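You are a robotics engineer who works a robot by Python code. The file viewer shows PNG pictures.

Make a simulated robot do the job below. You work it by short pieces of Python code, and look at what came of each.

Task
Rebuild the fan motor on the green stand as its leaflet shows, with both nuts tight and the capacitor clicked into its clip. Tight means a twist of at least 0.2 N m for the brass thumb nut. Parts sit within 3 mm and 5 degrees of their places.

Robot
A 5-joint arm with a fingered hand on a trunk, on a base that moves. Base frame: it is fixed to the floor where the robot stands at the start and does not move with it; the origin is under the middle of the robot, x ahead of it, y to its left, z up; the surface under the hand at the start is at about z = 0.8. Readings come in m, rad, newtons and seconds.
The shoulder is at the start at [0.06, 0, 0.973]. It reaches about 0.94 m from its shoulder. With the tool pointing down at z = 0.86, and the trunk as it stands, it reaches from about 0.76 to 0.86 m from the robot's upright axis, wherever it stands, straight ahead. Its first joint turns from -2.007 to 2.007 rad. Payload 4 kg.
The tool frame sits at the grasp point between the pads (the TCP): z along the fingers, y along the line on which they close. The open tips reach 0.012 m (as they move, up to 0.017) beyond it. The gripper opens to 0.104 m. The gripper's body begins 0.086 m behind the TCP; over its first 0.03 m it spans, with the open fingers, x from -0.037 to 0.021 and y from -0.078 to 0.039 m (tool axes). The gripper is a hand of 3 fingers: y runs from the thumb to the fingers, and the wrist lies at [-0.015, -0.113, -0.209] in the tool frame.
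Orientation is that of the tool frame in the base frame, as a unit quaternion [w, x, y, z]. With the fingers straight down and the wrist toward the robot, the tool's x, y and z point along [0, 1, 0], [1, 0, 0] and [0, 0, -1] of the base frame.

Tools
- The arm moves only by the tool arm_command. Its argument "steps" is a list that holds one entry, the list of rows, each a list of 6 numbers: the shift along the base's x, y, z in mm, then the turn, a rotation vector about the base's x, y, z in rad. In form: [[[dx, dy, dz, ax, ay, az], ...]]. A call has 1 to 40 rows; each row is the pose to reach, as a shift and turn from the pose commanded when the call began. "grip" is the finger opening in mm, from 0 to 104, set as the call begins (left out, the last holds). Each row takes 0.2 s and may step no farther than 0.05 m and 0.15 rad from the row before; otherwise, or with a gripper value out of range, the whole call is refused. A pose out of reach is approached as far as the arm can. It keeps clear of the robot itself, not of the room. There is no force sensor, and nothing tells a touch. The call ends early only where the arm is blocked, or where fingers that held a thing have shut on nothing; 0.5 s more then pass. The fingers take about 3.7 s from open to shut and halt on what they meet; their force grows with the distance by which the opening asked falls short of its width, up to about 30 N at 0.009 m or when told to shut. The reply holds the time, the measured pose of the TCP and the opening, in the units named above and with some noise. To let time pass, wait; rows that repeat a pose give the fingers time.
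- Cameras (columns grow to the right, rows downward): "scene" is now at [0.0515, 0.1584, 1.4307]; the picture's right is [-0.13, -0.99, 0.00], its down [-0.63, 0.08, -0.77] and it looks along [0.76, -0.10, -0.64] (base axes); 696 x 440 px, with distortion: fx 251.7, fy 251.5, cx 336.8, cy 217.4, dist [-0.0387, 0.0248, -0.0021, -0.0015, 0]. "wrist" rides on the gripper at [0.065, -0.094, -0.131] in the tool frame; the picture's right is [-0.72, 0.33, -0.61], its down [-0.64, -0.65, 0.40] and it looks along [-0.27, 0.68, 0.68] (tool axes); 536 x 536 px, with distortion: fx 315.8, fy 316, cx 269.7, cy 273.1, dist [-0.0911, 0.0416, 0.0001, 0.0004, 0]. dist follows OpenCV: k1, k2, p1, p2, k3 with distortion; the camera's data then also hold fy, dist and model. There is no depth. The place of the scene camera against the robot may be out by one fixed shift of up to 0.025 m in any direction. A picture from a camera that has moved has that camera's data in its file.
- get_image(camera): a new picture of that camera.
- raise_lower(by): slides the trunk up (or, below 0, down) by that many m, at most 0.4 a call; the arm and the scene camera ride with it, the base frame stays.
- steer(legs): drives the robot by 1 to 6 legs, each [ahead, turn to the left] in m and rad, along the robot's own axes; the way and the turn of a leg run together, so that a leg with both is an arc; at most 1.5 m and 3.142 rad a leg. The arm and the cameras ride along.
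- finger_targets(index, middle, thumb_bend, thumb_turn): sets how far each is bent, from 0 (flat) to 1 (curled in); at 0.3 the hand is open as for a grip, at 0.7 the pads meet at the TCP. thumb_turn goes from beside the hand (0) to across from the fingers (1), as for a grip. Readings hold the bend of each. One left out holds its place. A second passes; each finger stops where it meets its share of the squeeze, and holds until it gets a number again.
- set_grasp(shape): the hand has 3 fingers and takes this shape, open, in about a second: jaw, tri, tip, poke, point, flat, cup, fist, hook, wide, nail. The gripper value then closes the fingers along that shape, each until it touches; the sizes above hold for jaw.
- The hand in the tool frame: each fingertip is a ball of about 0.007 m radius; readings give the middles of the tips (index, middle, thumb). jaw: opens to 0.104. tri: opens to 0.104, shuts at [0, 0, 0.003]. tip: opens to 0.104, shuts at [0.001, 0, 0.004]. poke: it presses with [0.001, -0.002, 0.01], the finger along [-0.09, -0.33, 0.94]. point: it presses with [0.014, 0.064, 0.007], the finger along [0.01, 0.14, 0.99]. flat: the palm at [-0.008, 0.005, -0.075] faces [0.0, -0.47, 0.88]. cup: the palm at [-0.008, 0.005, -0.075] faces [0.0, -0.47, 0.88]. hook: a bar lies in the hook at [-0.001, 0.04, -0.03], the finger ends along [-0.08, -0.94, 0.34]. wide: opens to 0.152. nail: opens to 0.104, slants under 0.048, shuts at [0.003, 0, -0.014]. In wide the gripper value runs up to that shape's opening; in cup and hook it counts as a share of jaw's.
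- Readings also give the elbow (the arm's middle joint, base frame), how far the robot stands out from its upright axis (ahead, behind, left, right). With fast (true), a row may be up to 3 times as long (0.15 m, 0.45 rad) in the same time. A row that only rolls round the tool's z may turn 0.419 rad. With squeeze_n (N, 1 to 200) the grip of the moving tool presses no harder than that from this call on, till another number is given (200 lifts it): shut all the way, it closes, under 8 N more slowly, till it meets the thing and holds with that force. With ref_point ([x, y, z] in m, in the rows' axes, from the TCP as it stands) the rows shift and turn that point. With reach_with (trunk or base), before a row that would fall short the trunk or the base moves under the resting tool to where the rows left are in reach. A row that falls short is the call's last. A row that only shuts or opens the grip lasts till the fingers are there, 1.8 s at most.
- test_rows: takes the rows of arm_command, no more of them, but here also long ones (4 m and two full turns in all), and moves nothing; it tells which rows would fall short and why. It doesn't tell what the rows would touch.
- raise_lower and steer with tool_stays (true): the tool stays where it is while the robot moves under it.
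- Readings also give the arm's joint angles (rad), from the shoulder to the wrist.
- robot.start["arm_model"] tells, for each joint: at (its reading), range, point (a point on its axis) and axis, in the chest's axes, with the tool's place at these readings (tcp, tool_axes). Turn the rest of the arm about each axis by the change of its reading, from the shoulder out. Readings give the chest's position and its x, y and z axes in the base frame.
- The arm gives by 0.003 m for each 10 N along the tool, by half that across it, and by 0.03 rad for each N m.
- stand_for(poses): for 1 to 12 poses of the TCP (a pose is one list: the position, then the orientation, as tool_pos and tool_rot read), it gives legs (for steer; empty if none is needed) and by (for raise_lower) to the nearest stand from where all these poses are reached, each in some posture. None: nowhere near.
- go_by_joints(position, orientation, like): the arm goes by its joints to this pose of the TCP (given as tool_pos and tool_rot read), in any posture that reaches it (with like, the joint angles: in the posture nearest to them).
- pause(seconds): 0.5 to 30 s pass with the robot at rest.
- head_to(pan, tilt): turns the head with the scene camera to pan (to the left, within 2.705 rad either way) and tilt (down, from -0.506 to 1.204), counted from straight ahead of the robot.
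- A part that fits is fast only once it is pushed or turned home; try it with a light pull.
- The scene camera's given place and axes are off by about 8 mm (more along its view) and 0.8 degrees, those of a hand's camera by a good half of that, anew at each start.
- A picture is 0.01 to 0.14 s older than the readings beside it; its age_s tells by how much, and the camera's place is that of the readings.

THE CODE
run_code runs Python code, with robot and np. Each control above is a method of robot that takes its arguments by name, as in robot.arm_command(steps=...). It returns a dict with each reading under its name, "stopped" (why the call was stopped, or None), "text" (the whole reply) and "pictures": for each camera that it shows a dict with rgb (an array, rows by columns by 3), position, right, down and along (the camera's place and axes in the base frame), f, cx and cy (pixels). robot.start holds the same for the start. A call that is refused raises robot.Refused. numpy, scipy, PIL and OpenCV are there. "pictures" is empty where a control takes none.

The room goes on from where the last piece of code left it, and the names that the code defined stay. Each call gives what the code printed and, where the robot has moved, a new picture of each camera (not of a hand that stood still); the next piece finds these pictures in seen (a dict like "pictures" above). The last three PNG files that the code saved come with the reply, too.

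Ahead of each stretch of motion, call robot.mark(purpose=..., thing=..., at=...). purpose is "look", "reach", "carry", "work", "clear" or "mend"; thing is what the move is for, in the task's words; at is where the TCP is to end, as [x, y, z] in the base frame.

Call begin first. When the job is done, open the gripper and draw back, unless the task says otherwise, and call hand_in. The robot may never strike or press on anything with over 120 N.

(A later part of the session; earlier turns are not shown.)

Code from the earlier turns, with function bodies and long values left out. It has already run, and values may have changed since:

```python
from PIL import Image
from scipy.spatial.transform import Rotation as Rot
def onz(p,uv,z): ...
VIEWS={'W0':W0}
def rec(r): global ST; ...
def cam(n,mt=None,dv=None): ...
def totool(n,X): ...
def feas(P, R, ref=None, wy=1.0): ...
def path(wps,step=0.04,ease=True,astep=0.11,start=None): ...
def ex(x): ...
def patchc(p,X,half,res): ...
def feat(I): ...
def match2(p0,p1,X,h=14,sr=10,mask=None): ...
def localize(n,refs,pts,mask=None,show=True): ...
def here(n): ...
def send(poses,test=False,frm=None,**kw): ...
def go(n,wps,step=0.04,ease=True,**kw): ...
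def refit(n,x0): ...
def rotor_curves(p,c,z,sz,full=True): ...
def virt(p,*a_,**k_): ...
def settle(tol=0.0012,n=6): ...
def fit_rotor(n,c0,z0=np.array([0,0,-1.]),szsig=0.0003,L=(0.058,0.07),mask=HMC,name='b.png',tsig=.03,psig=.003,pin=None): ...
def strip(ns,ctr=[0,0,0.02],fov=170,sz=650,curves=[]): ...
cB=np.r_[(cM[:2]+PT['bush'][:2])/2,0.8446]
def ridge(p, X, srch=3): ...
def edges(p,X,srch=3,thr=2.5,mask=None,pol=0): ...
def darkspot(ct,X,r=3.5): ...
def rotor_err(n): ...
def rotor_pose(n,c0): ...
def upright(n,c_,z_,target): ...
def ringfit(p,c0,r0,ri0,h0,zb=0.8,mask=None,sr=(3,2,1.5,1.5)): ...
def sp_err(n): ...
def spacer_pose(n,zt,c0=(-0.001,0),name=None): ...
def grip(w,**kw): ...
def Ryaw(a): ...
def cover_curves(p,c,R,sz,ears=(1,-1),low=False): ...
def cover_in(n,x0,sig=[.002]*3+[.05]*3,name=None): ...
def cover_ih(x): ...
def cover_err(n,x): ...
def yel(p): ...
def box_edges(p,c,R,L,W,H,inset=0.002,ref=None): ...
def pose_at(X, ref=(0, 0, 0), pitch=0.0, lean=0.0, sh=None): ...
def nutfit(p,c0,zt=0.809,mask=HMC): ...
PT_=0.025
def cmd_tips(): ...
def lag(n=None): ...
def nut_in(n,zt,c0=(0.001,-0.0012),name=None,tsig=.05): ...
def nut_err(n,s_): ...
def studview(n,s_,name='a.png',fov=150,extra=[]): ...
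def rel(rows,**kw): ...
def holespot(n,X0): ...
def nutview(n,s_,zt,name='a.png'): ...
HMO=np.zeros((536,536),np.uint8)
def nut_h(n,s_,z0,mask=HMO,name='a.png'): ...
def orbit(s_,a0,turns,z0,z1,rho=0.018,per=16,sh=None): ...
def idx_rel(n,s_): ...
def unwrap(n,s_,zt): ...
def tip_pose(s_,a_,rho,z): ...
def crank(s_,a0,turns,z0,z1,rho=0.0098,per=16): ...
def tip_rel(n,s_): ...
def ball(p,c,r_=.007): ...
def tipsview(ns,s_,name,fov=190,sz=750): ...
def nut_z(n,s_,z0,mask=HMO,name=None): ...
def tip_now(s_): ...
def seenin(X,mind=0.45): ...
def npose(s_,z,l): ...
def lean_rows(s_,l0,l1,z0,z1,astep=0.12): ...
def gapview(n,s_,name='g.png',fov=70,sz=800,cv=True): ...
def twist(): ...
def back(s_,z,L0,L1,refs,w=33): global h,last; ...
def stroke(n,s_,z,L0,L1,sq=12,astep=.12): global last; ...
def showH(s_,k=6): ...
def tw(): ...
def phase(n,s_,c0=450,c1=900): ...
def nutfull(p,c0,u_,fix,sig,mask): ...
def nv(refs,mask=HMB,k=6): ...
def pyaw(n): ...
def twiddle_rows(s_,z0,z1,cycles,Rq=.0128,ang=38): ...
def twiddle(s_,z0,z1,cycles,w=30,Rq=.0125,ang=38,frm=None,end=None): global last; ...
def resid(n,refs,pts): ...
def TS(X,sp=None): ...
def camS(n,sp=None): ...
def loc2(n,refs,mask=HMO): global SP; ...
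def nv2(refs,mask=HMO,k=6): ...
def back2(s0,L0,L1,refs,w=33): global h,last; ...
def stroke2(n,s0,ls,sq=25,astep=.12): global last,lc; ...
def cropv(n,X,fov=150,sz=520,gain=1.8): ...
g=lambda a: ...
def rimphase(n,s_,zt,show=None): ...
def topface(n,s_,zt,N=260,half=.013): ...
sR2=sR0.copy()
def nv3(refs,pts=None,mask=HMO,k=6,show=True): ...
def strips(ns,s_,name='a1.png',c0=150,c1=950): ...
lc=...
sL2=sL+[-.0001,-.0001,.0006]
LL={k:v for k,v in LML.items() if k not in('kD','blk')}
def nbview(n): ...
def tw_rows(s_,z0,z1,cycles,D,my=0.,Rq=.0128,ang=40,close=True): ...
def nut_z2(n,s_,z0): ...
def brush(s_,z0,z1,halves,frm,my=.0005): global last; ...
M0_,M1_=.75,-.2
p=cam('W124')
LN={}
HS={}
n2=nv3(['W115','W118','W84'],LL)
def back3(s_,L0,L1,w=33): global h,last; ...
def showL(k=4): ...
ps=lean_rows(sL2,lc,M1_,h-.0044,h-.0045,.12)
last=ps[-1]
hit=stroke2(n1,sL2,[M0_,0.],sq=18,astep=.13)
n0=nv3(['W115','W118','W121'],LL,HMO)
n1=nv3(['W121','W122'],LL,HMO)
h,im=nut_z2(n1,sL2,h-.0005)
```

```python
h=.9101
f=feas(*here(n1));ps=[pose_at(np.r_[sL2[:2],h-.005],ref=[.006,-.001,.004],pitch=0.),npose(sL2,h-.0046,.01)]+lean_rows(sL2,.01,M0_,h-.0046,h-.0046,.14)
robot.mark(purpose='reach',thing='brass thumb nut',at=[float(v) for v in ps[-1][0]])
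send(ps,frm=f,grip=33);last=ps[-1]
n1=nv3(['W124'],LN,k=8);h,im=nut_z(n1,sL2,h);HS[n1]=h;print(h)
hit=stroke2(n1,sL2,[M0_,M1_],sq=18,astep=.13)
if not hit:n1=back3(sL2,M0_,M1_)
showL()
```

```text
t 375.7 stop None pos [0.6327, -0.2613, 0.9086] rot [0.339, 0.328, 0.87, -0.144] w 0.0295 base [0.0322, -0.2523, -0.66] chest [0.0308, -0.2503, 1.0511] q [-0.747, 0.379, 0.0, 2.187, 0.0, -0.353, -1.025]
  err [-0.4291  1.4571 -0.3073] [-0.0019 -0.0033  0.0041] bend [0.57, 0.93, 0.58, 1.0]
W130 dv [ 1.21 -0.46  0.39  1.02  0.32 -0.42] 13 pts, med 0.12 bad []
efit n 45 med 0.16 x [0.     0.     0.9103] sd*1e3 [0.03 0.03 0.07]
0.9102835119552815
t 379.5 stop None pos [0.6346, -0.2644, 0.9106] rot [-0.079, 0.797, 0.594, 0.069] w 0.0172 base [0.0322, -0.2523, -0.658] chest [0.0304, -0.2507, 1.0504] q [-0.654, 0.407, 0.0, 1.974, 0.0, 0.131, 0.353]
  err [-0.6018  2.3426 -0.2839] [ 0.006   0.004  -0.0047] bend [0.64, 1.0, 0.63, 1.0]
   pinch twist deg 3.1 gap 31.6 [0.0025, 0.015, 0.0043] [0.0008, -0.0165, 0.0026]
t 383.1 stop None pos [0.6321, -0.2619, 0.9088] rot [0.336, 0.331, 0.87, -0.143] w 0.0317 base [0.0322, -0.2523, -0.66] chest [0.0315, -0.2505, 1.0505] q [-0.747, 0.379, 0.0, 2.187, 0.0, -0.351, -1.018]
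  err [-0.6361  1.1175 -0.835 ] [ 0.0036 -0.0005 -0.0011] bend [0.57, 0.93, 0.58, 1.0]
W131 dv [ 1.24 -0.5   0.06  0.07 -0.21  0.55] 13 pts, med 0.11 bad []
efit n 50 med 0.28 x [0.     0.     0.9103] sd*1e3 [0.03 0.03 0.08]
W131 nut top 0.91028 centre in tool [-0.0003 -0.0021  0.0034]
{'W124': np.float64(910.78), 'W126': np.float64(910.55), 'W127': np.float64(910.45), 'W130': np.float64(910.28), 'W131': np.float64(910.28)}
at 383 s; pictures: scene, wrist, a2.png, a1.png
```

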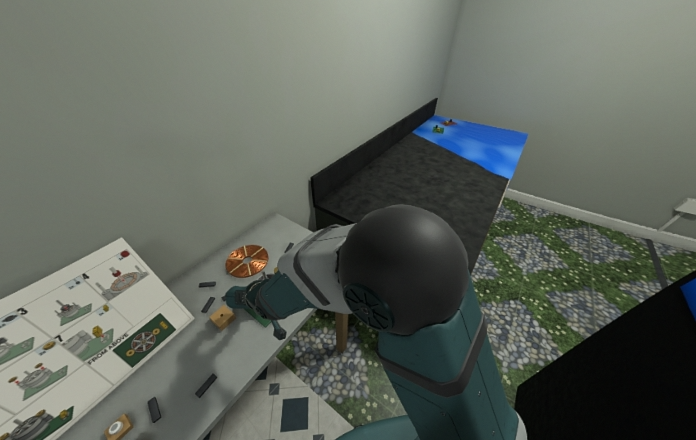

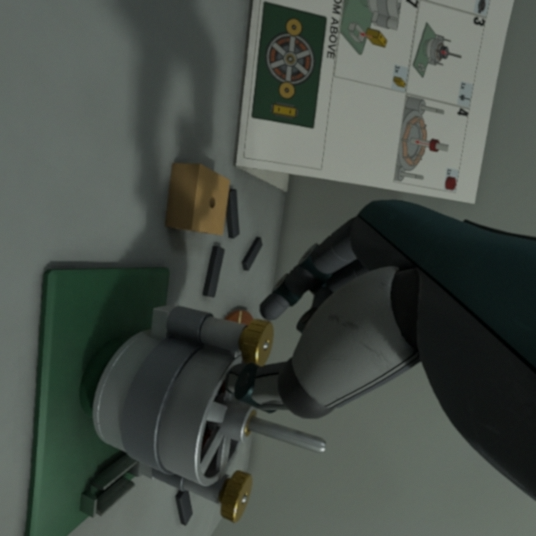

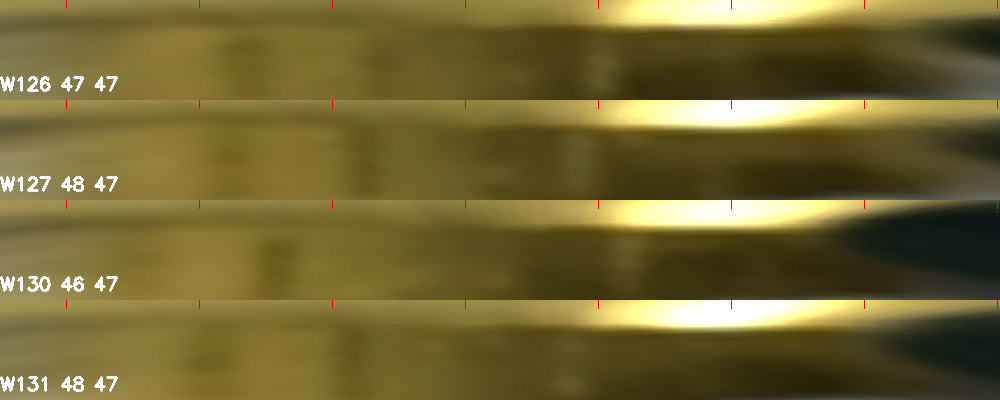

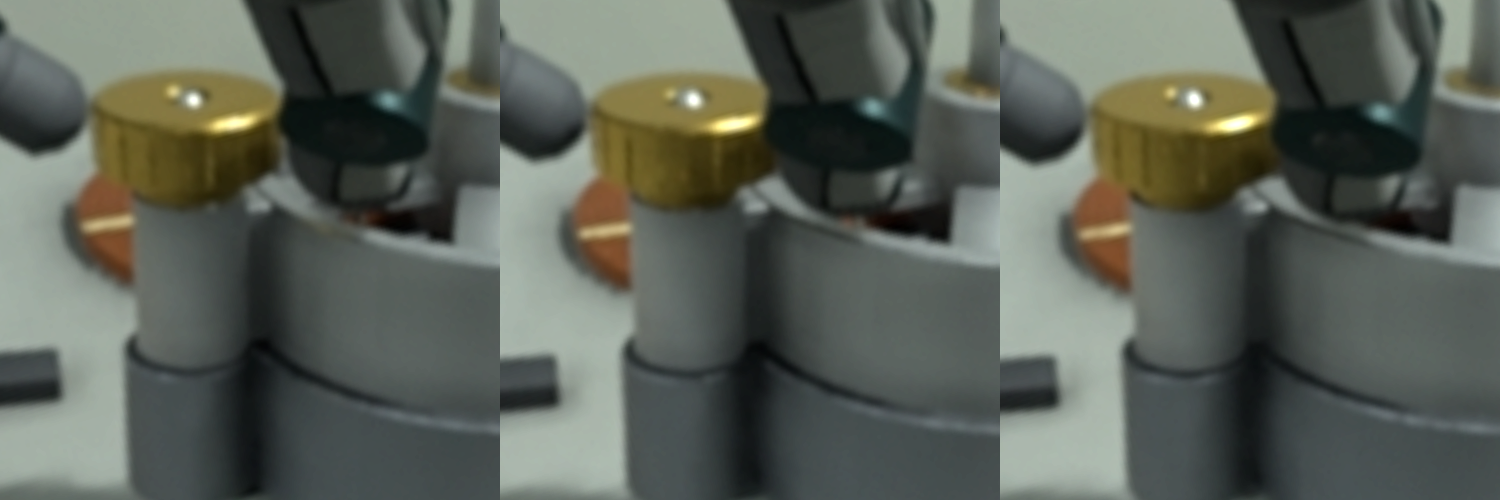

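```python
print('right nut',nut_z('W131',sR2,.9093,mask=None)[0],nut_z('W124',sR2,.9093,mask=None)[0])
z=h-.0050;last=feas(*here(n1));lc=M0_;seq=[n1]
robot.mark(purpose='work',thing='brass thumb nut',at=[float(v) for v in npose(sL2,z,.3)[0]])
ps=[npose(sL2,z,M0_)];send([last]+lean_rows(sL2,M0_,.58,z,z,.1),frm=last,grip=0,squeeze_n=22);last=npose(sL2,z,.58);lc=.58;twist();seq.append(nv3([seq[-1]],LN))
for l in (.46,.36,.27):
    ps=lean_rows(sL2,lc,l,z,z,.1);send(ps,frm=last);last=ps[-1];lc=l;twist()
    seq.append(nv3([seq[-1]],LN))
    if tw()>12:break
strips(seq,sL2,'a2.png',200,1200)
```

```text
efit n 79 med 0.47 x [0.     0.0001 0.9098] sd*1e3 [0.06 0.1  0.07]
efit n 72 med 0.42 x [0.     0.     0.9096] sd*1e3 [0.05 0.05 0.07]
right nut 0.9097680635896102 0.9096082910063936
t 385.3 stop None pos [0.6332, -0.2639, 0.9091] rot [0.252, 0.392, 0.875, -0.133] w 0.0166 base [0.0323, -0.2523, -0.66] chest [0.0319, -0.2505, 1.0505] q [-0.735, 0.377, 0.0, 2.098, 0.0, -0.141, -0.852]
  err [-0.4315 -0.193  -0.4936] [ 0.0019  0.005  -0.0025] bend [0.63, 1.0, 0.62, 1.0]
   pinch twist deg 2.1 gap 32.6 [0.0013, 0.0152, 0.0044] [0.0001, -0.0174, 0.0037]
W132 dv [ 0.7   0.48  0.07 -0.2  -0.86  2.93] 13 pts, med 0.38 bad ['pl2', 'c1', 'lf', 'e1']
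t 386.3 stop None pos [0.6337, -0.2639, 0.9093] rot [0.192, 0.442, 0.868, -0.121] w 0.0167 base [0.0322, -0.2523, -0.658] chest [0.0317, -0.2504, 1.0505] q [-0.726, 0.387, 0.0, 2.037, 0.0, -0.021, -0.716]
  err [-0.348   0.1671 -0.3276] [-0.      0.0049  0.0014] bend [0.64, 1.0, 0.62, 1.0]
   pinch twist deg 5.2 gap 33.3 [0.0017, 0.0149, 0.005] [-0.0013, -0.0182, 0.003]
W133 dv [ 0.59  0.44 -0.28 -0.88 -0.38  1.14] 13 pts, med 0.27 bad ['c1', 'lf', 'e1']
t 387.3 stop None pos [0.6342, -0.2628, 0.908] rot [0.145, 0.493, 0.851, -0.108] w 0.0166 base [0.0322, -0.2523, -0.66] chest [0.0317, -0.2505, 1.0505] q [-0.717, 0.398, 0.0, 1.993, 0.0, 0.059, -0.585]
  err [-0.1808  1.0301 -1.0685] [-0.0013  0.0018  0.0023] bend [0.64, 1.0, 0.62, 1.0]
   pinch twist deg 4.1 gap 32.5 [0.001, 0.0142, 0.0043] [-0.0013, -0.0182, 0.003]
W134 dv [ 0.41 -0.34  0.17 -0.8   0.08  2.65] 13 pts, med 0.25 bad ['c1', 'e1']
t 388.3 stop None pos [0.6345, -0.2633, 0.9082] rot [0.1, 0.543, 0.828, -0.091] w 0.0167 base [0.0323, -0.2523, -0.66] chest [0.0319, -0.2505, 1.0505] q [-0.707, 0.407, 0.0, 1.958, 0.0, 0.122, -0.454]
  err [-0.0245  0.8906 -0.6873] [-0.0006  0.0027  0.0023] bend [0.64, 1.0, 0.62, 1.0]
   pinch twist deg 2.6 gap 32.7 [0.0016, 0.0149, 0.0036] [0.0001, -0.0178, 0.0034]
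W135 dv [ 0.17 -0.47 -0.39 -1.44 -0.43  4.65] 12 pts, med 0.12 bad ['c1', 'e1']
at 388 s; pictures: scene, wrist, a2.png
```

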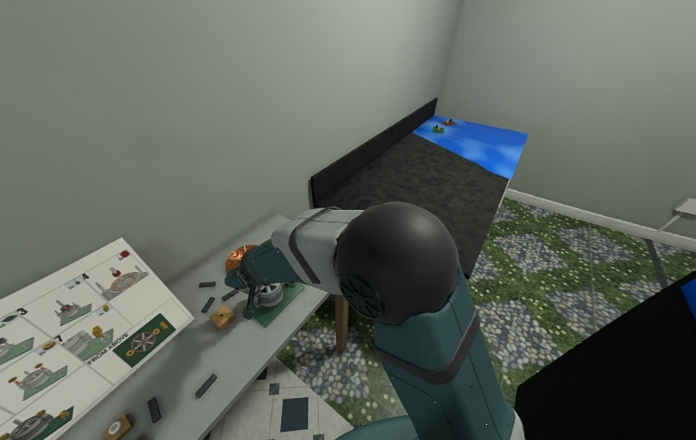

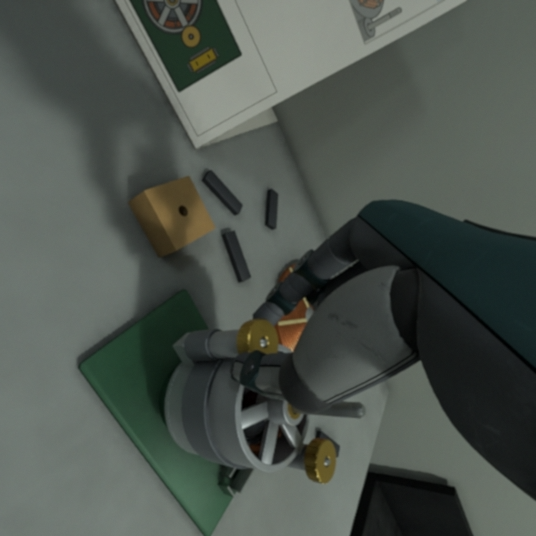

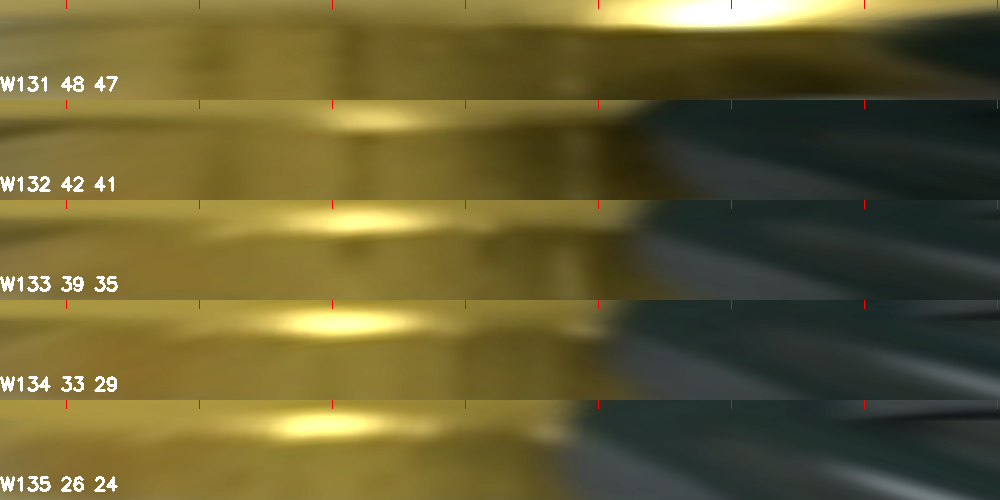

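```python
def segs(s_,z,ls,lim=9):
    global last,lc
    for l in ls:
        ps=lean_rows(s_,lc,l,z,z,.12);send(ps,frm=last);last=ps[-1];lc=l;twist()
        if abs(tw())>lim or ST['stopped']:return True
    return False
hit=segs(sL2,z,(.05,-.2))
if not hit:
    n1=back3(sL2,M0_,M1_);z=h-.005;last=feas(*here(n1));lc=.3
    robot.mark(purpose='work',thing='brass thumb nut',at=[float(v) for v in npose(sL2,z,M1_)[0]])
    ps=lean_rows(sL2,M0_,lc,z,z,.12);send([last]+ps,frm=last,grip=0,squeeze_n=22);last=ps[-1];twist()
    hit=tw()>9 or segs(sL2,z,(.05,-.2))
    if not hit:n1=back3(sL2,M0_,M1_)
print(hit);showL()
```

```text
t 389.6 stop None pos [0.6351, -0.2651, 0.9095] rot [0.002, 0.674, 0.738, -0.035] w 0.0173 base [0.0322, -0.2523, -0.66] chest [0.0319, -0.2503, 1.0504] q [-0.681, 0.421, 0.0, 1.92, 0.0, 0.199, -0.089]
  err [-0.1705  0.9464 -0.2622] [-0.001   0.0072  0.0028] bend [0.64, 1.0, 0.62, 1.0]
   pinch twist deg 2.6 gap 32.7 [0.0016, 0.0149, 0.0036] [0.0001, -0.0178, 0.0034]
t 391.0 stop None pos [0.6346, -0.2668, 0.9077] rot [-0.077, 0.796, 0.598, 0.063] w 0.0166 base [0.0322, -0.2523, -0.66] chest [0.0318, -0.2503, 1.0505] q [-0.651, 0.407, 0.0, 1.972, 0.0, 0.136, 0.339]
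  err [-0.1691  0.252  -1.3225] [-0.0026  0.0083  0.0034] bend [0.64, 1.0, 0.61, 1.0]
   pinch twist deg 0.5 gap 32.8 [0.0016, 0.0149, 0.0036] [0.0013, -0.0179, 0.0032]
t 394.7 stop None pos [0.6309, -0.2647, 0.909] rot [0.337, 0.329, 0.87, -0.146] w 0.033 base [0.0322, -0.2523, -0.66] chest [0.0315, -0.2505, 1.0505] q [-0.744, 0.375, 0.0, 2.185, 0.0, -0.342, -1.026]
  err [-1.2335 -1.2789 -0.0152] [-0.0031  0.0015  0.0012] bend [0.56, 0.93, 0.57, 1.0]
W136 dv [ 1.22  0.08  0.43 -0.09  2.89  1.1 ] 13 pts, med 0.16 bad ['w2']
efit n 54 med 0.57 x [0.     0.0001 0.9102] sd*1e3 [0.03 0.14 0.08]
W136 nut top 0.91021 centre in tool [ 0.0011 -0.0003  0.0037]
t 397.6 stop None pos [0.6343, -0.2634, 0.909] rot [0.118, 0.527, 0.836, -0.094] w 0.0158 base [0.0322, -0.2523, -0.66] chest [0.0315, -0.2507, 1.0505] q [-0.712, 0.405, 0.0, 1.972, 0.0, 0.093, -0.496]
  err [-0.0725  1.1917 -0.4759] [ 0.0014 -0.0043  0.0014] bend [0.65, 1.0, 0.62, 1.0]
   pinch twist deg 5.6 gap 32.8 [0.0005, 0.014, 0.0046] [-0.0027, -0.0186, 0.0029]
t 399.1 stop None pos [0.6394, -0.2596, 0.9106] rot [0.009, 0.673, 0.739, -0.028] w 0.0099 base [0.0323, -0.2523, -0.658] chest [0.0324, -0.2499, 1.0511] q [-0.686, 0.424, 0.0, 1.92, 0.0, 0.182, -0.082]
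  err [3.7726 5.7581 0.4955] [ 0.0009 -0.0076  0.0038] bend [0.7, 1.0, 0.74, 0.98]
   pinch twist deg -66.6 gap 12.4 [0.0022, 0.0089, 0.003] [0.011, 0.0051, -0.0048]
True
{'W124': np.float64(910.78), 'W126': np.float64(910.55), 'W127': np.float64(910.45), 'W130': np.float64(910.28), 'W131': np.float64(910.28), 'W136': np.float64(910.21)}
at 399 s; pictures: scene, wrist, a2.png, a1.png
```

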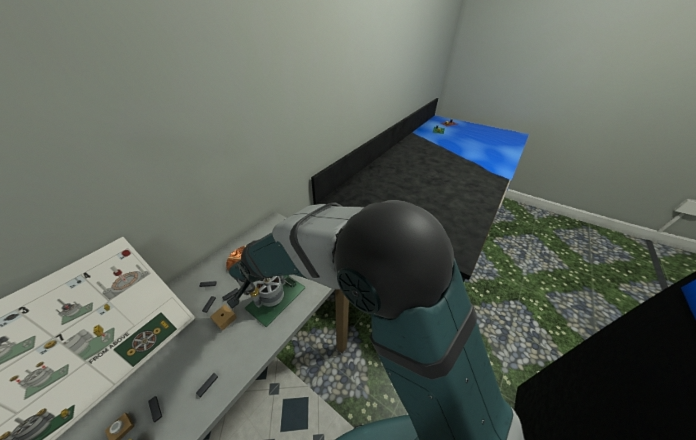

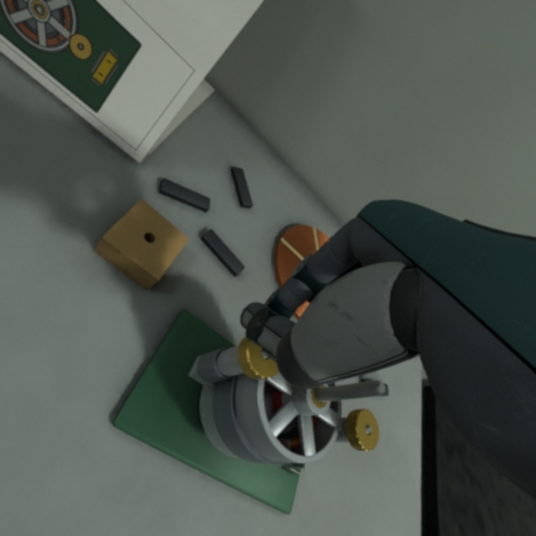

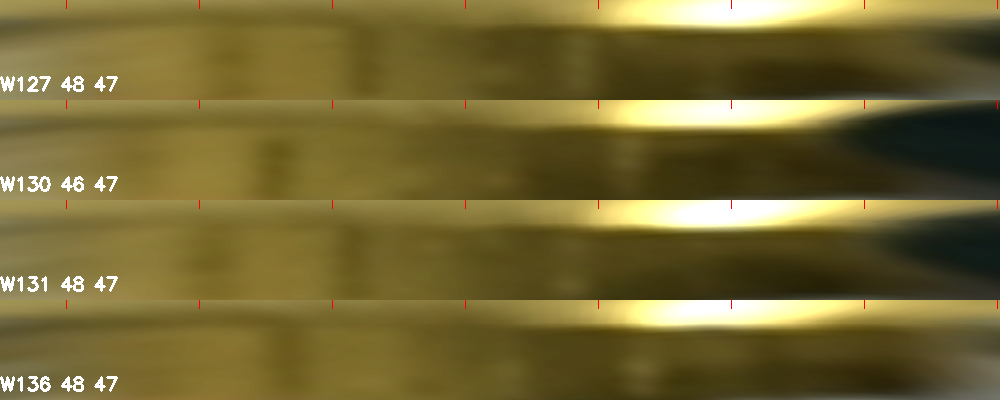

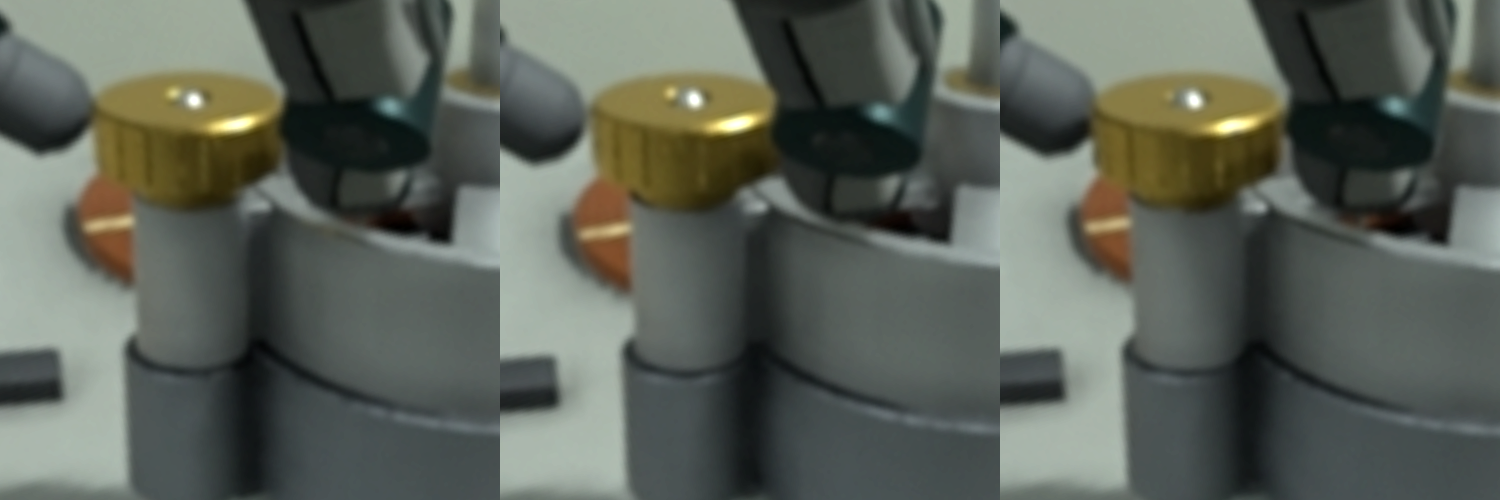

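```python
tg=pose_at(np.r_[sL2[:2],.932],ref=[-.001,0,.004],pitch=PT_,lean=.2)
robot.mark(purpose='mend',thing='brass thumb nut',at=[float(v) for v in tg[0]])
ps=[(last[0]+[.003,0,.006],last[1]),(last[0]+[.003,0,.015],last[1])]+[pose_at(np.r_[sL2[:2],zz],ref=[-.001,0,.004],pitch=pt,lean=l) for zz,pt,l in((.927,-.02,.09),(.931,0,.15))]+[tg]
send(ps,frm=last,grip=12);twist()
rec(robot.set_grasp(shape='tri'));print(ST['fingertips'],ST['bend'])
n1=nv3(['W115','W125'],LL)
```

```text
t 400.6 stop None pos [0.6327, -0.2633, 0.9358] rot [0.087, 0.597, 0.796, -0.049] w 0.0138 base [0.0322, -0.2523, -0.658] chest [0.0308, -0.2517, 1.0508] q [-0.698, 0.344, 0.0, 1.984, 0.0, 0.115, -0.314]
  err [-0.6847  0.0857 -0.305 ] [ 0.0012 -0.0024  0.001 ] bend [0.65, 0.93, 0.65, 1.0]
   pinch twist deg -0.2 gap 27.0 [0.0001, 0.0128, 0.0052] [0.0002, -0.0141, 0.003]
t 401.5 stop None pos [0.6325, -0.2636, 0.9359] rot [0.087, 0.597, 0.796, -0.049] w 0.0957 base [0.0323, -0.2523, -0.66] chest [0.0308, -0.2518, 1.0508] q [-0.698, 0.344, 0.0, 1.984, 0.0, 0.115, -0.314]
[[0.0073, 0.056, 0.0046], [-0.0088, 0.0546, 0.0051], [0.0003, -0.0582, 0.0026]] [0.31, 0.34, 0.35, 1.0]
W137 dv [ 1.09 -0.36 -0.6   0.1   1.21  0.39] 14 pts, med 0.21 bad []
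at 402 s; pictures: scene, wrist
```

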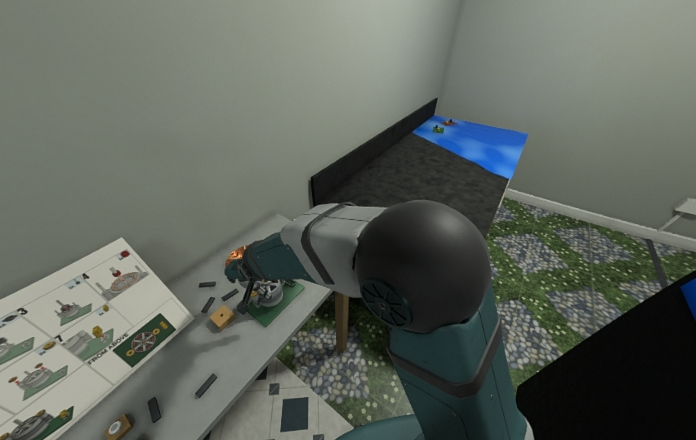

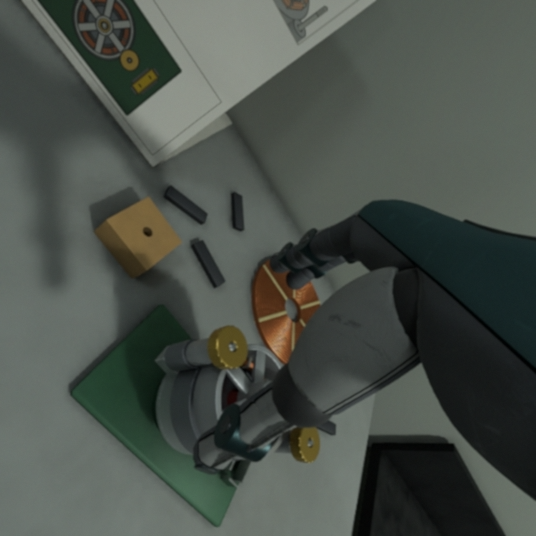

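```python
RT=np.array([-.0004,.0005,.004]);h=.9102
def npose(s_,z,l): return pose_at(np.r_[s_[:2],z],ref=RT,pitch=0.01,lean=l)
z=h-.0052;lc=.25;tg=npose(sL2,z,lc)
robot.mark(purpose='reach',thing='brass thumb nut',at=[float(v) for v in tg[0]])
f=feas(*here(n1));ps=path([npose(sL2,.922,lc),tg],.0045,True,start=f);print(len(ps))
send(ps,frm=f,grip=34);last=tg
n1=nv3(['W125','W137'],LL);print(ST['fingertips'],totool(n1,np.r_[sL2[:2],z]));tipsview([n1],sL2,'a1.png')
```

```text
8
t 403.7 stop None pos [0.6317, -0.2638, 0.9106] rot [0.107, 0.568, 0.814, -0.065] w 0.0321 base [0.0322, -0.2523, -0.66] chest [0.0308, -0.2517, 1.0508] q [-0.703, 0.389, 0.0, 2.007, 0.0, 0.045, -0.393]
  err [-1.4792  0.2271  1.228 ] [ 0.0023 -0.0054 -0.0035] bend [0.56, 0.57, 0.58, 1.0]
W138 dv [ 1.06  0.28 -0.23  0.87  1.51  0.83] 13 pts, med 0.13 bad ['e1']
[[0.0089, 0.0241, 0.0034], [-0.0082, 0.0239, 0.0043], [-0.0004, -0.0249, 0.0028]] [-0.0008  0.0007  0.0051]
at 404 s; pictures: scene, wrist, a1.png
```

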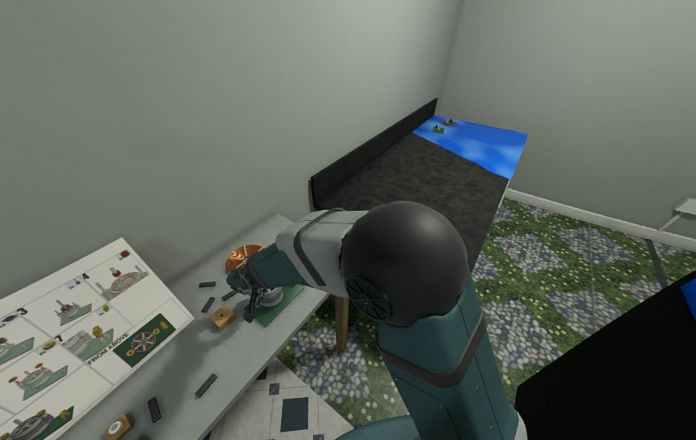

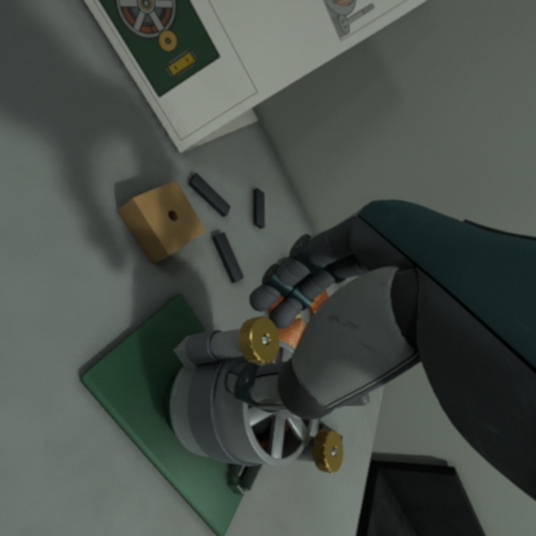

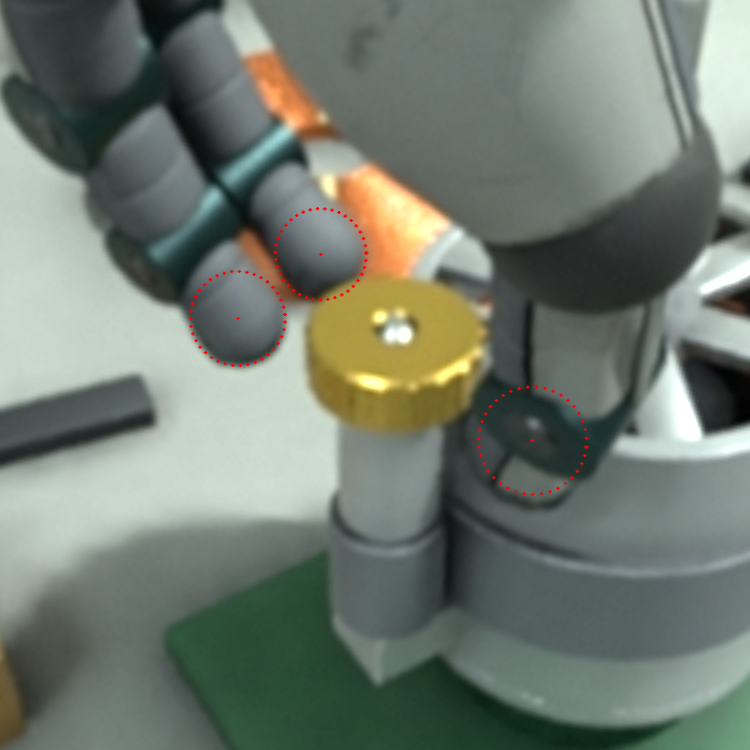

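```python
def tw():
    t=np.array(ST['fingertips']);d=(t[0]+t[1])/2-t[2];return np.degrees(np.arctan2(d[0],d[1]))
def twist():print('   twist %.1f'%tw(),ST['fingertips'])
def pyaw(n):
    P,R=here(n);t=np.array(VIEWS[n]['st']['fingertips']);d=R@((t[0]+t[1])/2-t[2]);e=R@np.array([0,1,0]);return np.degrees(np.arctan2(d[1],d[0])).round(1),np.degrees(np.arctan2(e[1],e[0])).round(1)
robot.mark(purpose='work',thing='brass thumb nut',at=[float(v) for v in npose(sL2,z,-.1)[0]])
RT=np.array([0,.0005,.004]);last=npose(sL2,z,lc)
send([last]*5,frm=feas(*here(n1)),grip=0,squeeze_n=28);twist();seq=[n1,nv3([n1],LL)];CM={seq[-1]:last}
for l in (.18,.12,.06,0.):
    ps=[npose(sL2,z,l)];send(ps,frm=last);last=ps[-1];lc=l;twist()
    seq.append(nv3(['W138','W125','W128','W115'],LL));CM[seq[-1]]=last
    if abs(tw())>14:break
strips(seq,sL2,'a2.png',200,1200);tipsview([seq[1],seq[-1]],sL2,'a1.png')
```

```text
t 405.2 stop None pos [0.6313, -0.2651, 0.9099] rot [0.104, 0.567, 0.814, -0.067] w 0.0163 base [0.0322, -0.2523, -0.66] chest [0.0307, -0.2516, 1.0508] q [-0.702, 0.393, 0.0, 2.002, 0.0, 0.054, -0.396]
  err [-1.9493 -0.3918  0.181 ] [ 0.0006  0.0022 -0.0015] bend [0.64, 0.64, 0.64, 1.0]
   twist -0.9 [[0.0082, 0.0147, 0.0044], [-0.0094, 0.0163, 0.0022], [-0.0001, -0.0147, 0.002]]
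W139 dv [ 1.58  0.48 -0.18 -0.49  0.67  0.36] 14 pts, med 0.08 bad []
t 406.2 stop None pos [0.6316, -0.2654, 0.9103] rot [0.075, 0.605, 0.791, -0.051] w 0.0151 base [0.0323, -0.2523, -0.66] chest [0.031, -0.2517, 1.0508] q [-0.695, 0.394, 0.0, 1.988, 0.0, 0.082, -0.29]
  err [-1.6181 -0.2993  1.009 ] [-0.0004 -0.0007  0.    ] bend [0.64, 0.63, 0.63, 1.0]
   twist -0.1 [[0.0082, 0.0147, 0.0044], [-0.0083, 0.0157, 0.0038], [0.0, -0.015, 0.0011]]
W140 dv [ 1.32  0.26 -0.43  0.28  2.95  0.19] 14 pts, med 0.11 bad ['e1']
t 406.8 stop None pos [0.6314, -0.265, 0.9101] rot [0.046, 0.639, 0.767, -0.037] w 0.015 base [0.0323, -0.2523, -0.66] chest [0.0312, -0.2517, 1.0508] q [-0.688, 0.398, 0.0, 1.976, 0.0, 0.11, -0.194]
  err [-2.0134 -0.0399  0.6221] [ 0.0004  0.008  -0.0018] bend [0.64, 0.63, 0.63, 1.0]
   twist 3.1 [[0.0082, 0.0147, 0.0044], [-0.0083, 0.0157, 0.0038], [-0.0017, -0.0152, 0.0026]]
W141 dv [ 1.28  0.58 -0.44  0.16  2.    0.7 ] 15 pts, med 0.09 bad ['e1']
t 407.4 stop None pos [0.6315, -0.2649, 0.91] rot [0.025, 0.67, 0.741, -0.018] w 0.0148 base [0.0322, -0.2523, -0.66] chest [0.031, -0.2518, 1.0508] q [-0.682, 0.4, 0.0, 1.976, 0.0, 0.11, -0.099]
  err [-1.8634  0.261   0.3562] [-0.0009  0.0028  0.0008] bend [0.64, 0.63, 0.63, 1.0]
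   twist 4.2 [[0.0094, 0.0143, 0.0045], [-0.0083, 0.0157, 0.0038], [-0.0017, -0.0153, 0.0022]]
W142 dv [ 0.92  0.32 -0.54  0.03  0.13  3.09] 16 pts, med 0.15 bad ['e1']
t 408.6 stop None pos [0.6311, -0.263, 0.9094] rot [0.003, 0.7, 0.714, -0.001] w 0.0147 base [0.0322, -0.2523, -0.66] chest [0.0307, -0.2516, 1.0508] q [-0.677, 0.403, 0.0, 1.972, 0.0, 0.119, -0.005]
  err [-1.9934  1.8776 -0.0566] [-0.0041  0.0078  0.0055] bend [0.65, 0.64, 0.63, 1.0]
   twist 4.8 [[0.0094, 0.0143, 0.0045], [-0.0112, 0.0167, 0.0031], [-0.0035, -0.0154, 0.0017]]
W143 dv [ 1.2  -0.48 -0.36  0.31  1.07  0.09] 17 pts, med 0.11 bad ['e1']
at 409 s; pictures: scene, wrist, a2.png, a1.png
```

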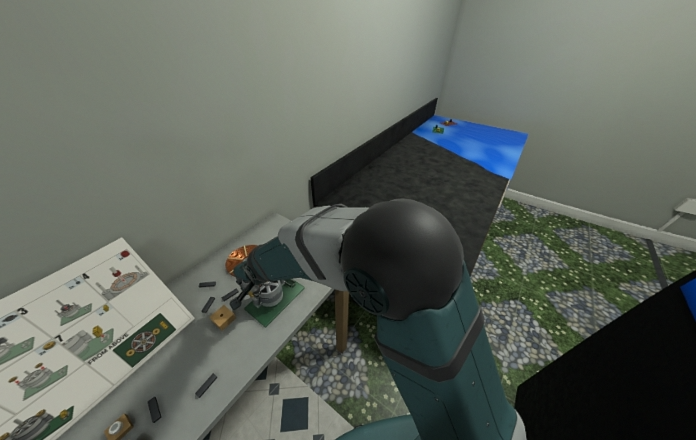

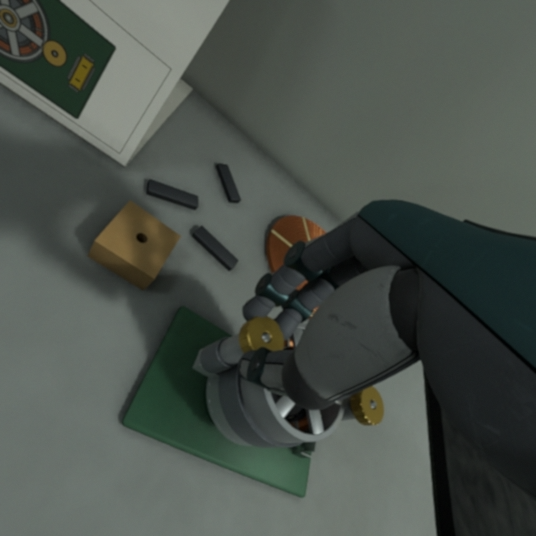

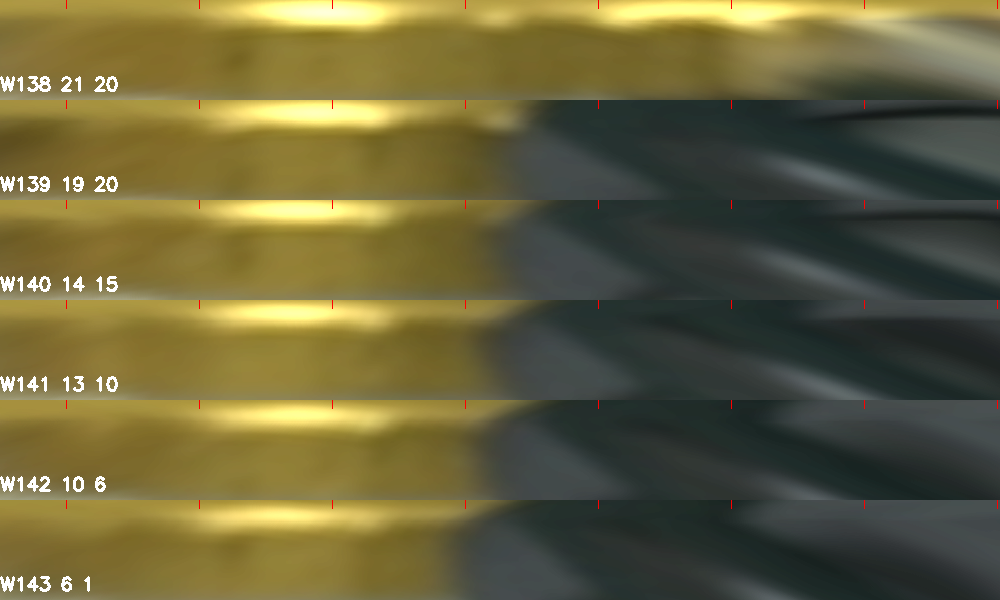

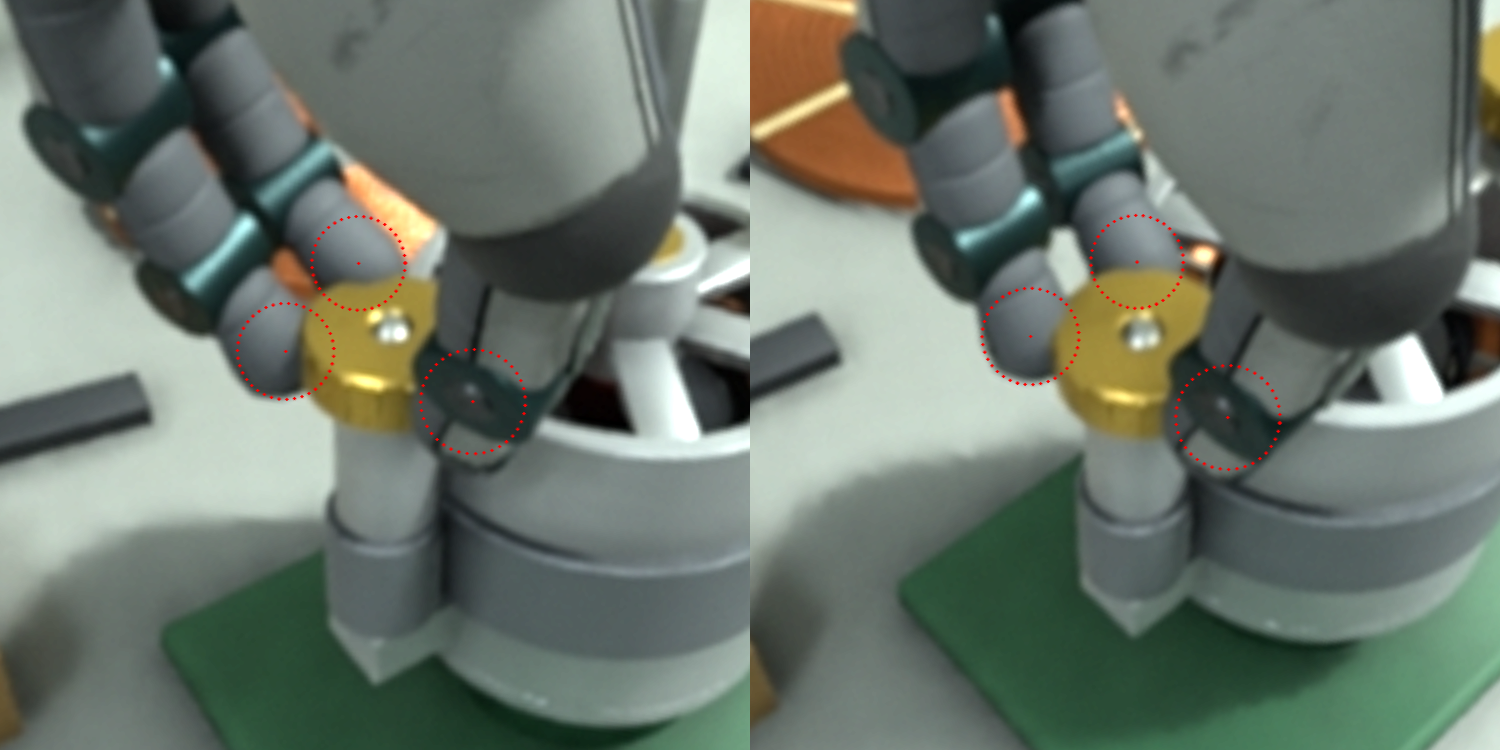

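```python
for l in (-.05,-.10,-.15):
    ps=[npose(sL2,z,l)];send(ps,frm=last);last=ps[-1];lc=l;twist()
    seq.append(nv3(['W119','W128','W115'],LL));CM[seq[-1]]=last
    if abs(tw())>13:break
strips(seq,sL2,'a2.png',100,1000);tipsview(seq[-2:],sL2,'a1.png')
for n in seq[1:]:
    P,R=here(n);print(n,((P-CM[n][0])*1000).round(1),(Rot.from_matrix(R@CM[n][1].T).as_rotvec()*1000).round(1))
```

```text
t 409.6 stop None pos [0.6313, -0.2627, 0.9096] rot [-0.015, 0.723, 0.69, 0.017] w 0.0147 base [0.0323, -0.2523, -0.66] chest [0.0309, -0.2516, 1.0508] q [-0.672, 0.4, 0.0, 1.979, 0.0, 0.113, 0.073]
  err [-1.93    2.1824  0.1925] [-0.0052  0.008   0.0095] bend [0.65, 0.64, 0.63, 1.0]
   twist 4.8 [[0.0094, 0.0143, 0.0045], [-0.0112, 0.0167, 0.0031], [-0.0035, -0.0154, 0.0017]]
W144 dv [ 1.14 -0.37 -0.49  0.55 -0.19  0.01] 17 pts, med 0.12 bad []
t 410.3 stop None pos [0.6315, -0.265, 0.9096] rot [-0.031, 0.748, 0.662, 0.037] w 0.0141 base [0.0322, -0.2523, -0.66] chest [0.0306, -0.2519, 1.0508] q [-0.665, 0.398, 0.0, 1.988, 0.0, 0.101, 0.157]
  err [-1.7965  0.4122  0.2843] [-0.0033  0.0075  0.0049] bend [0.64, 0.66, 0.63, 1.0]
   twist 3.7 [[0.011, 0.0135, 0.0041], [-0.0102, 0.0138, 0.0026], [-0.0014, -0.0145, 0.0024]]
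W145 dv [ 0.6  -0.51 -0.97  0.16  0.87  0.26] 17 pts, med 0.1 bad []
t 411.0 stop None pos [0.6307, -0.2668, 0.9102] rot [-0.044, 0.768, 0.637, 0.056] w 0.0133 base [0.0323, -0.2523, -0.66] chest [0.0308, -0.252, 1.0507] q [-0.658, 0.393, 0.0, 2.005, 0.0, 0.08, 0.232]
  err [-2.5601 -1.1292  0.3818] [-0.0064  0.0069  0.0066] bend [0.64, 0.65, 0.63, 1.0]
   twist 3.8 [[0.0116, 0.0125, 0.0041], [-0.0107, 0.0148, 0.0026], [-0.0014, -0.0145, 0.0024]]
W146 dv [ 0.83  0.34 -0.87  0.18 -0.28  0.01] 17 pts, med 0.09 bad ['e1']
W139 [-0.4  0.1 -0. ] [ 0.1  2.9 -1.2]
W140 [-0.3 -0.   0.6] [-0.2  2.2  0.2]
W141 [-0.7  0.5  0.2] [ 0.6 10.  -1.1]
W142 [-0.9  0.6 -0.2] [-0.9  3.   3.9]
W143 [-0.8  1.4 -0.4] [-3.8  8.8  5.5]
W144 [-0.8  1.8 -0.3] [-4.7  7.8  9.5]
W145 [-1.2 -0.1 -0.7] [-3.2  8.4  5.1]
W146 [-1.7 -0.8 -0.5] [-6.2  6.6  6.6]
at 411 s; pictures: scene, wrist, a2.png, a1.png
```

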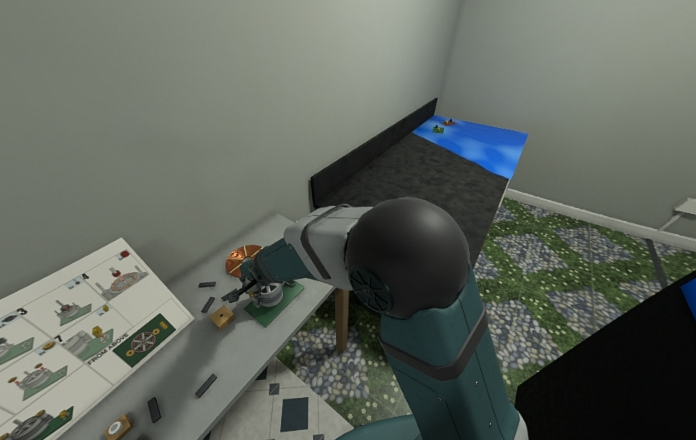

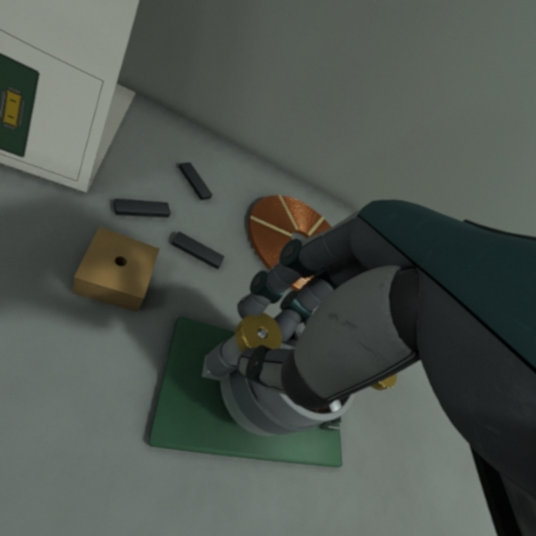

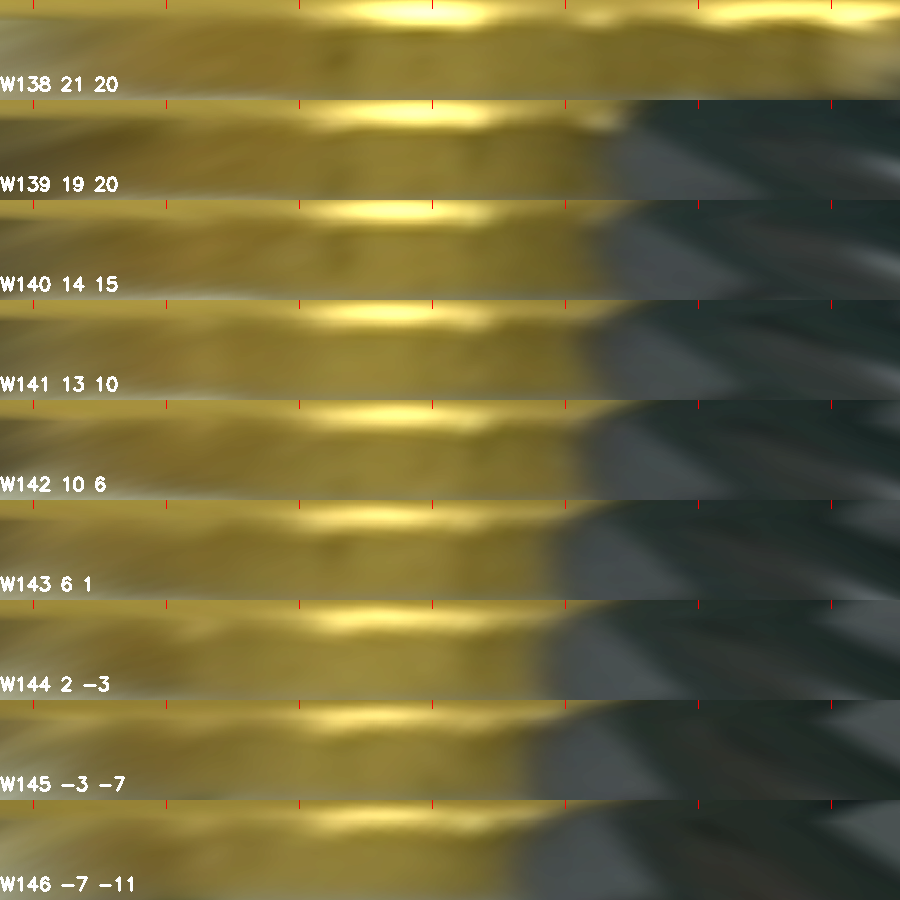

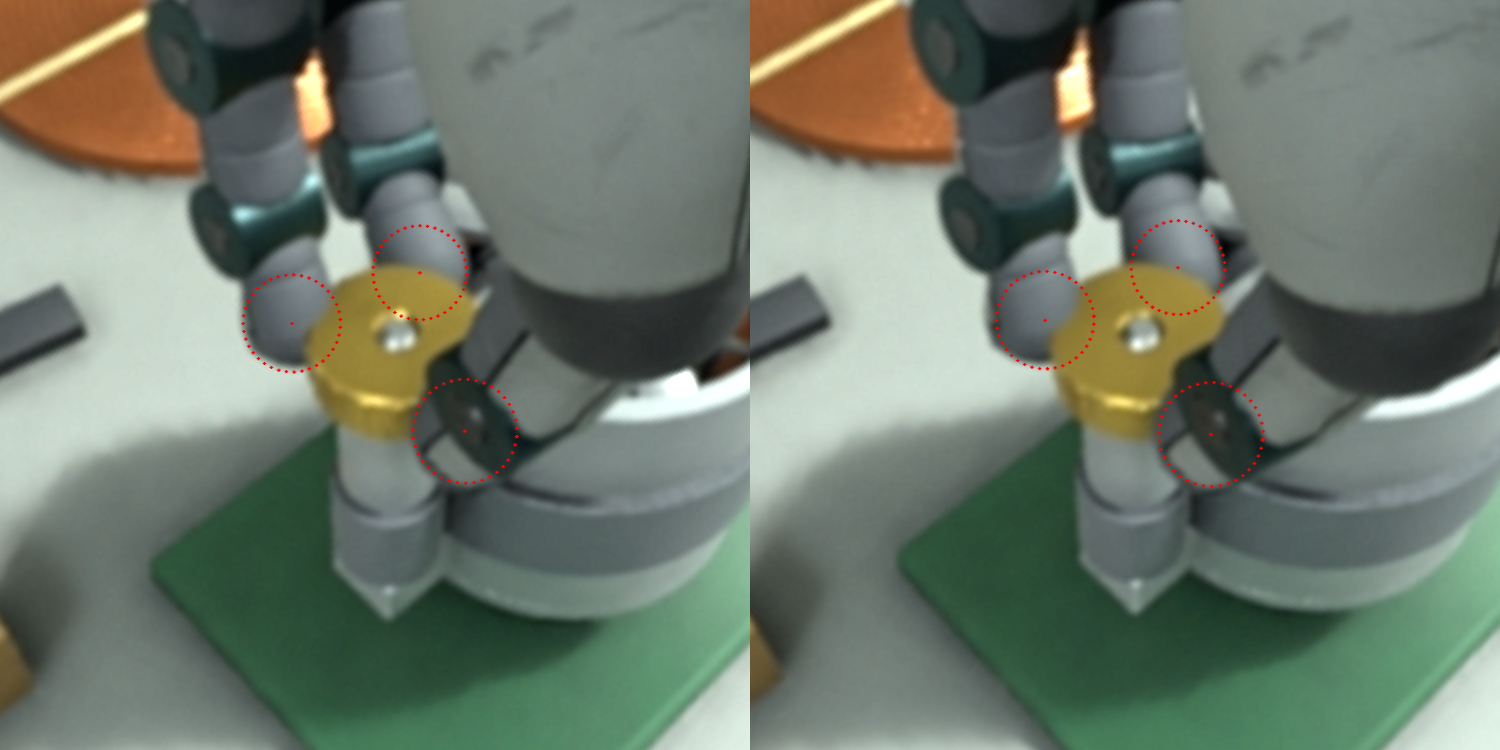

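```python
P0,R0_=here(seq[-1]);nP=seq[-1];tot=0
robot.mark(purpose='work',thing='brass thumb nut',at=[float(v) for v in P0+[0,0,.001]])
for dz in (3,2,2,2):
    rel([[0,0,dz/2],[0,0,dz]]);tot+=dz;n=nv3([nP],LL,show=False);P,R=here(n);twist()
    up_=(P-P0)[2]*1000;print('  commanded',tot,'actual',((P-P0)*1000).round(2),'force N %.1f'%((tot-up_)/.3),(Rot.from_matrix(R@R0_.T).as_rotvec()*1000).round(1))
    if up_>2.2:break
```

```text
t 411.9 stop None pos [0.6315, -0.2703, 0.9111] rot [-0.045, 0.77, 0.633, 0.057] w 0.0134 base [0.0322, -0.2523, -0.66] chest [0.0314, -0.2528, 1.0503] q [-0.651, 0.391, 0.0, 2.004, 0.0, 0.086, 0.234]
   twist 15.7 [[0.0088, 0.018, 0.0049], [-0.0094, 0.008, 0.001], [-0.0068, -0.0101, 0.0019]]
  commanded 3 actual [ 0.21 -4.49  0.83] force N 7.2 [ 2.2  3.1 -8.1]
t 412.8 stop None pos [0.6295, -0.2736, 0.9109] rot [-0.046, 0.771, 0.632, 0.055] w 0.0124 base [0.0323, -0.2523, -0.66] chest [0.0317, -0.2529, 1.0505] q [-0.649, 0.389, 0.0, 2.005, 0.0, 0.089, 0.232]
   twist 11.2 [[0.0101, 0.0167, 0.0046], [-0.0088, 0.0051, -0.0006], [-0.0037, -0.011, 0.001]]
  commanded 5 actual [-0.51 -6.25  1.21] force N 12.6 [ 1.3  5.5 -9.4]
t 413.7 stop None pos [0.6325, -0.2736, 0.9184] rot [-0.042, 0.771, 0.633, 0.057] w 0.0055 base [0.0323, -0.2523, -0.66] chest [0.0317, -0.2526, 1.0507] q [-0.649, 0.38, 0.0, 1.997, 0.0, 0.101, 0.232]
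   twist 40.1 [[0.0126, 0.009, 0.0034], [-0.0097, 0.0046, -0.0002], [-0.0069, -0.0031, -0.0017]]
  commanded 7 actual [ 1.78 -5.99  8.63] force N -5.4 [ 0.5 -0.4 -9.4]
at 414 s; pictures: scene, wrist
```

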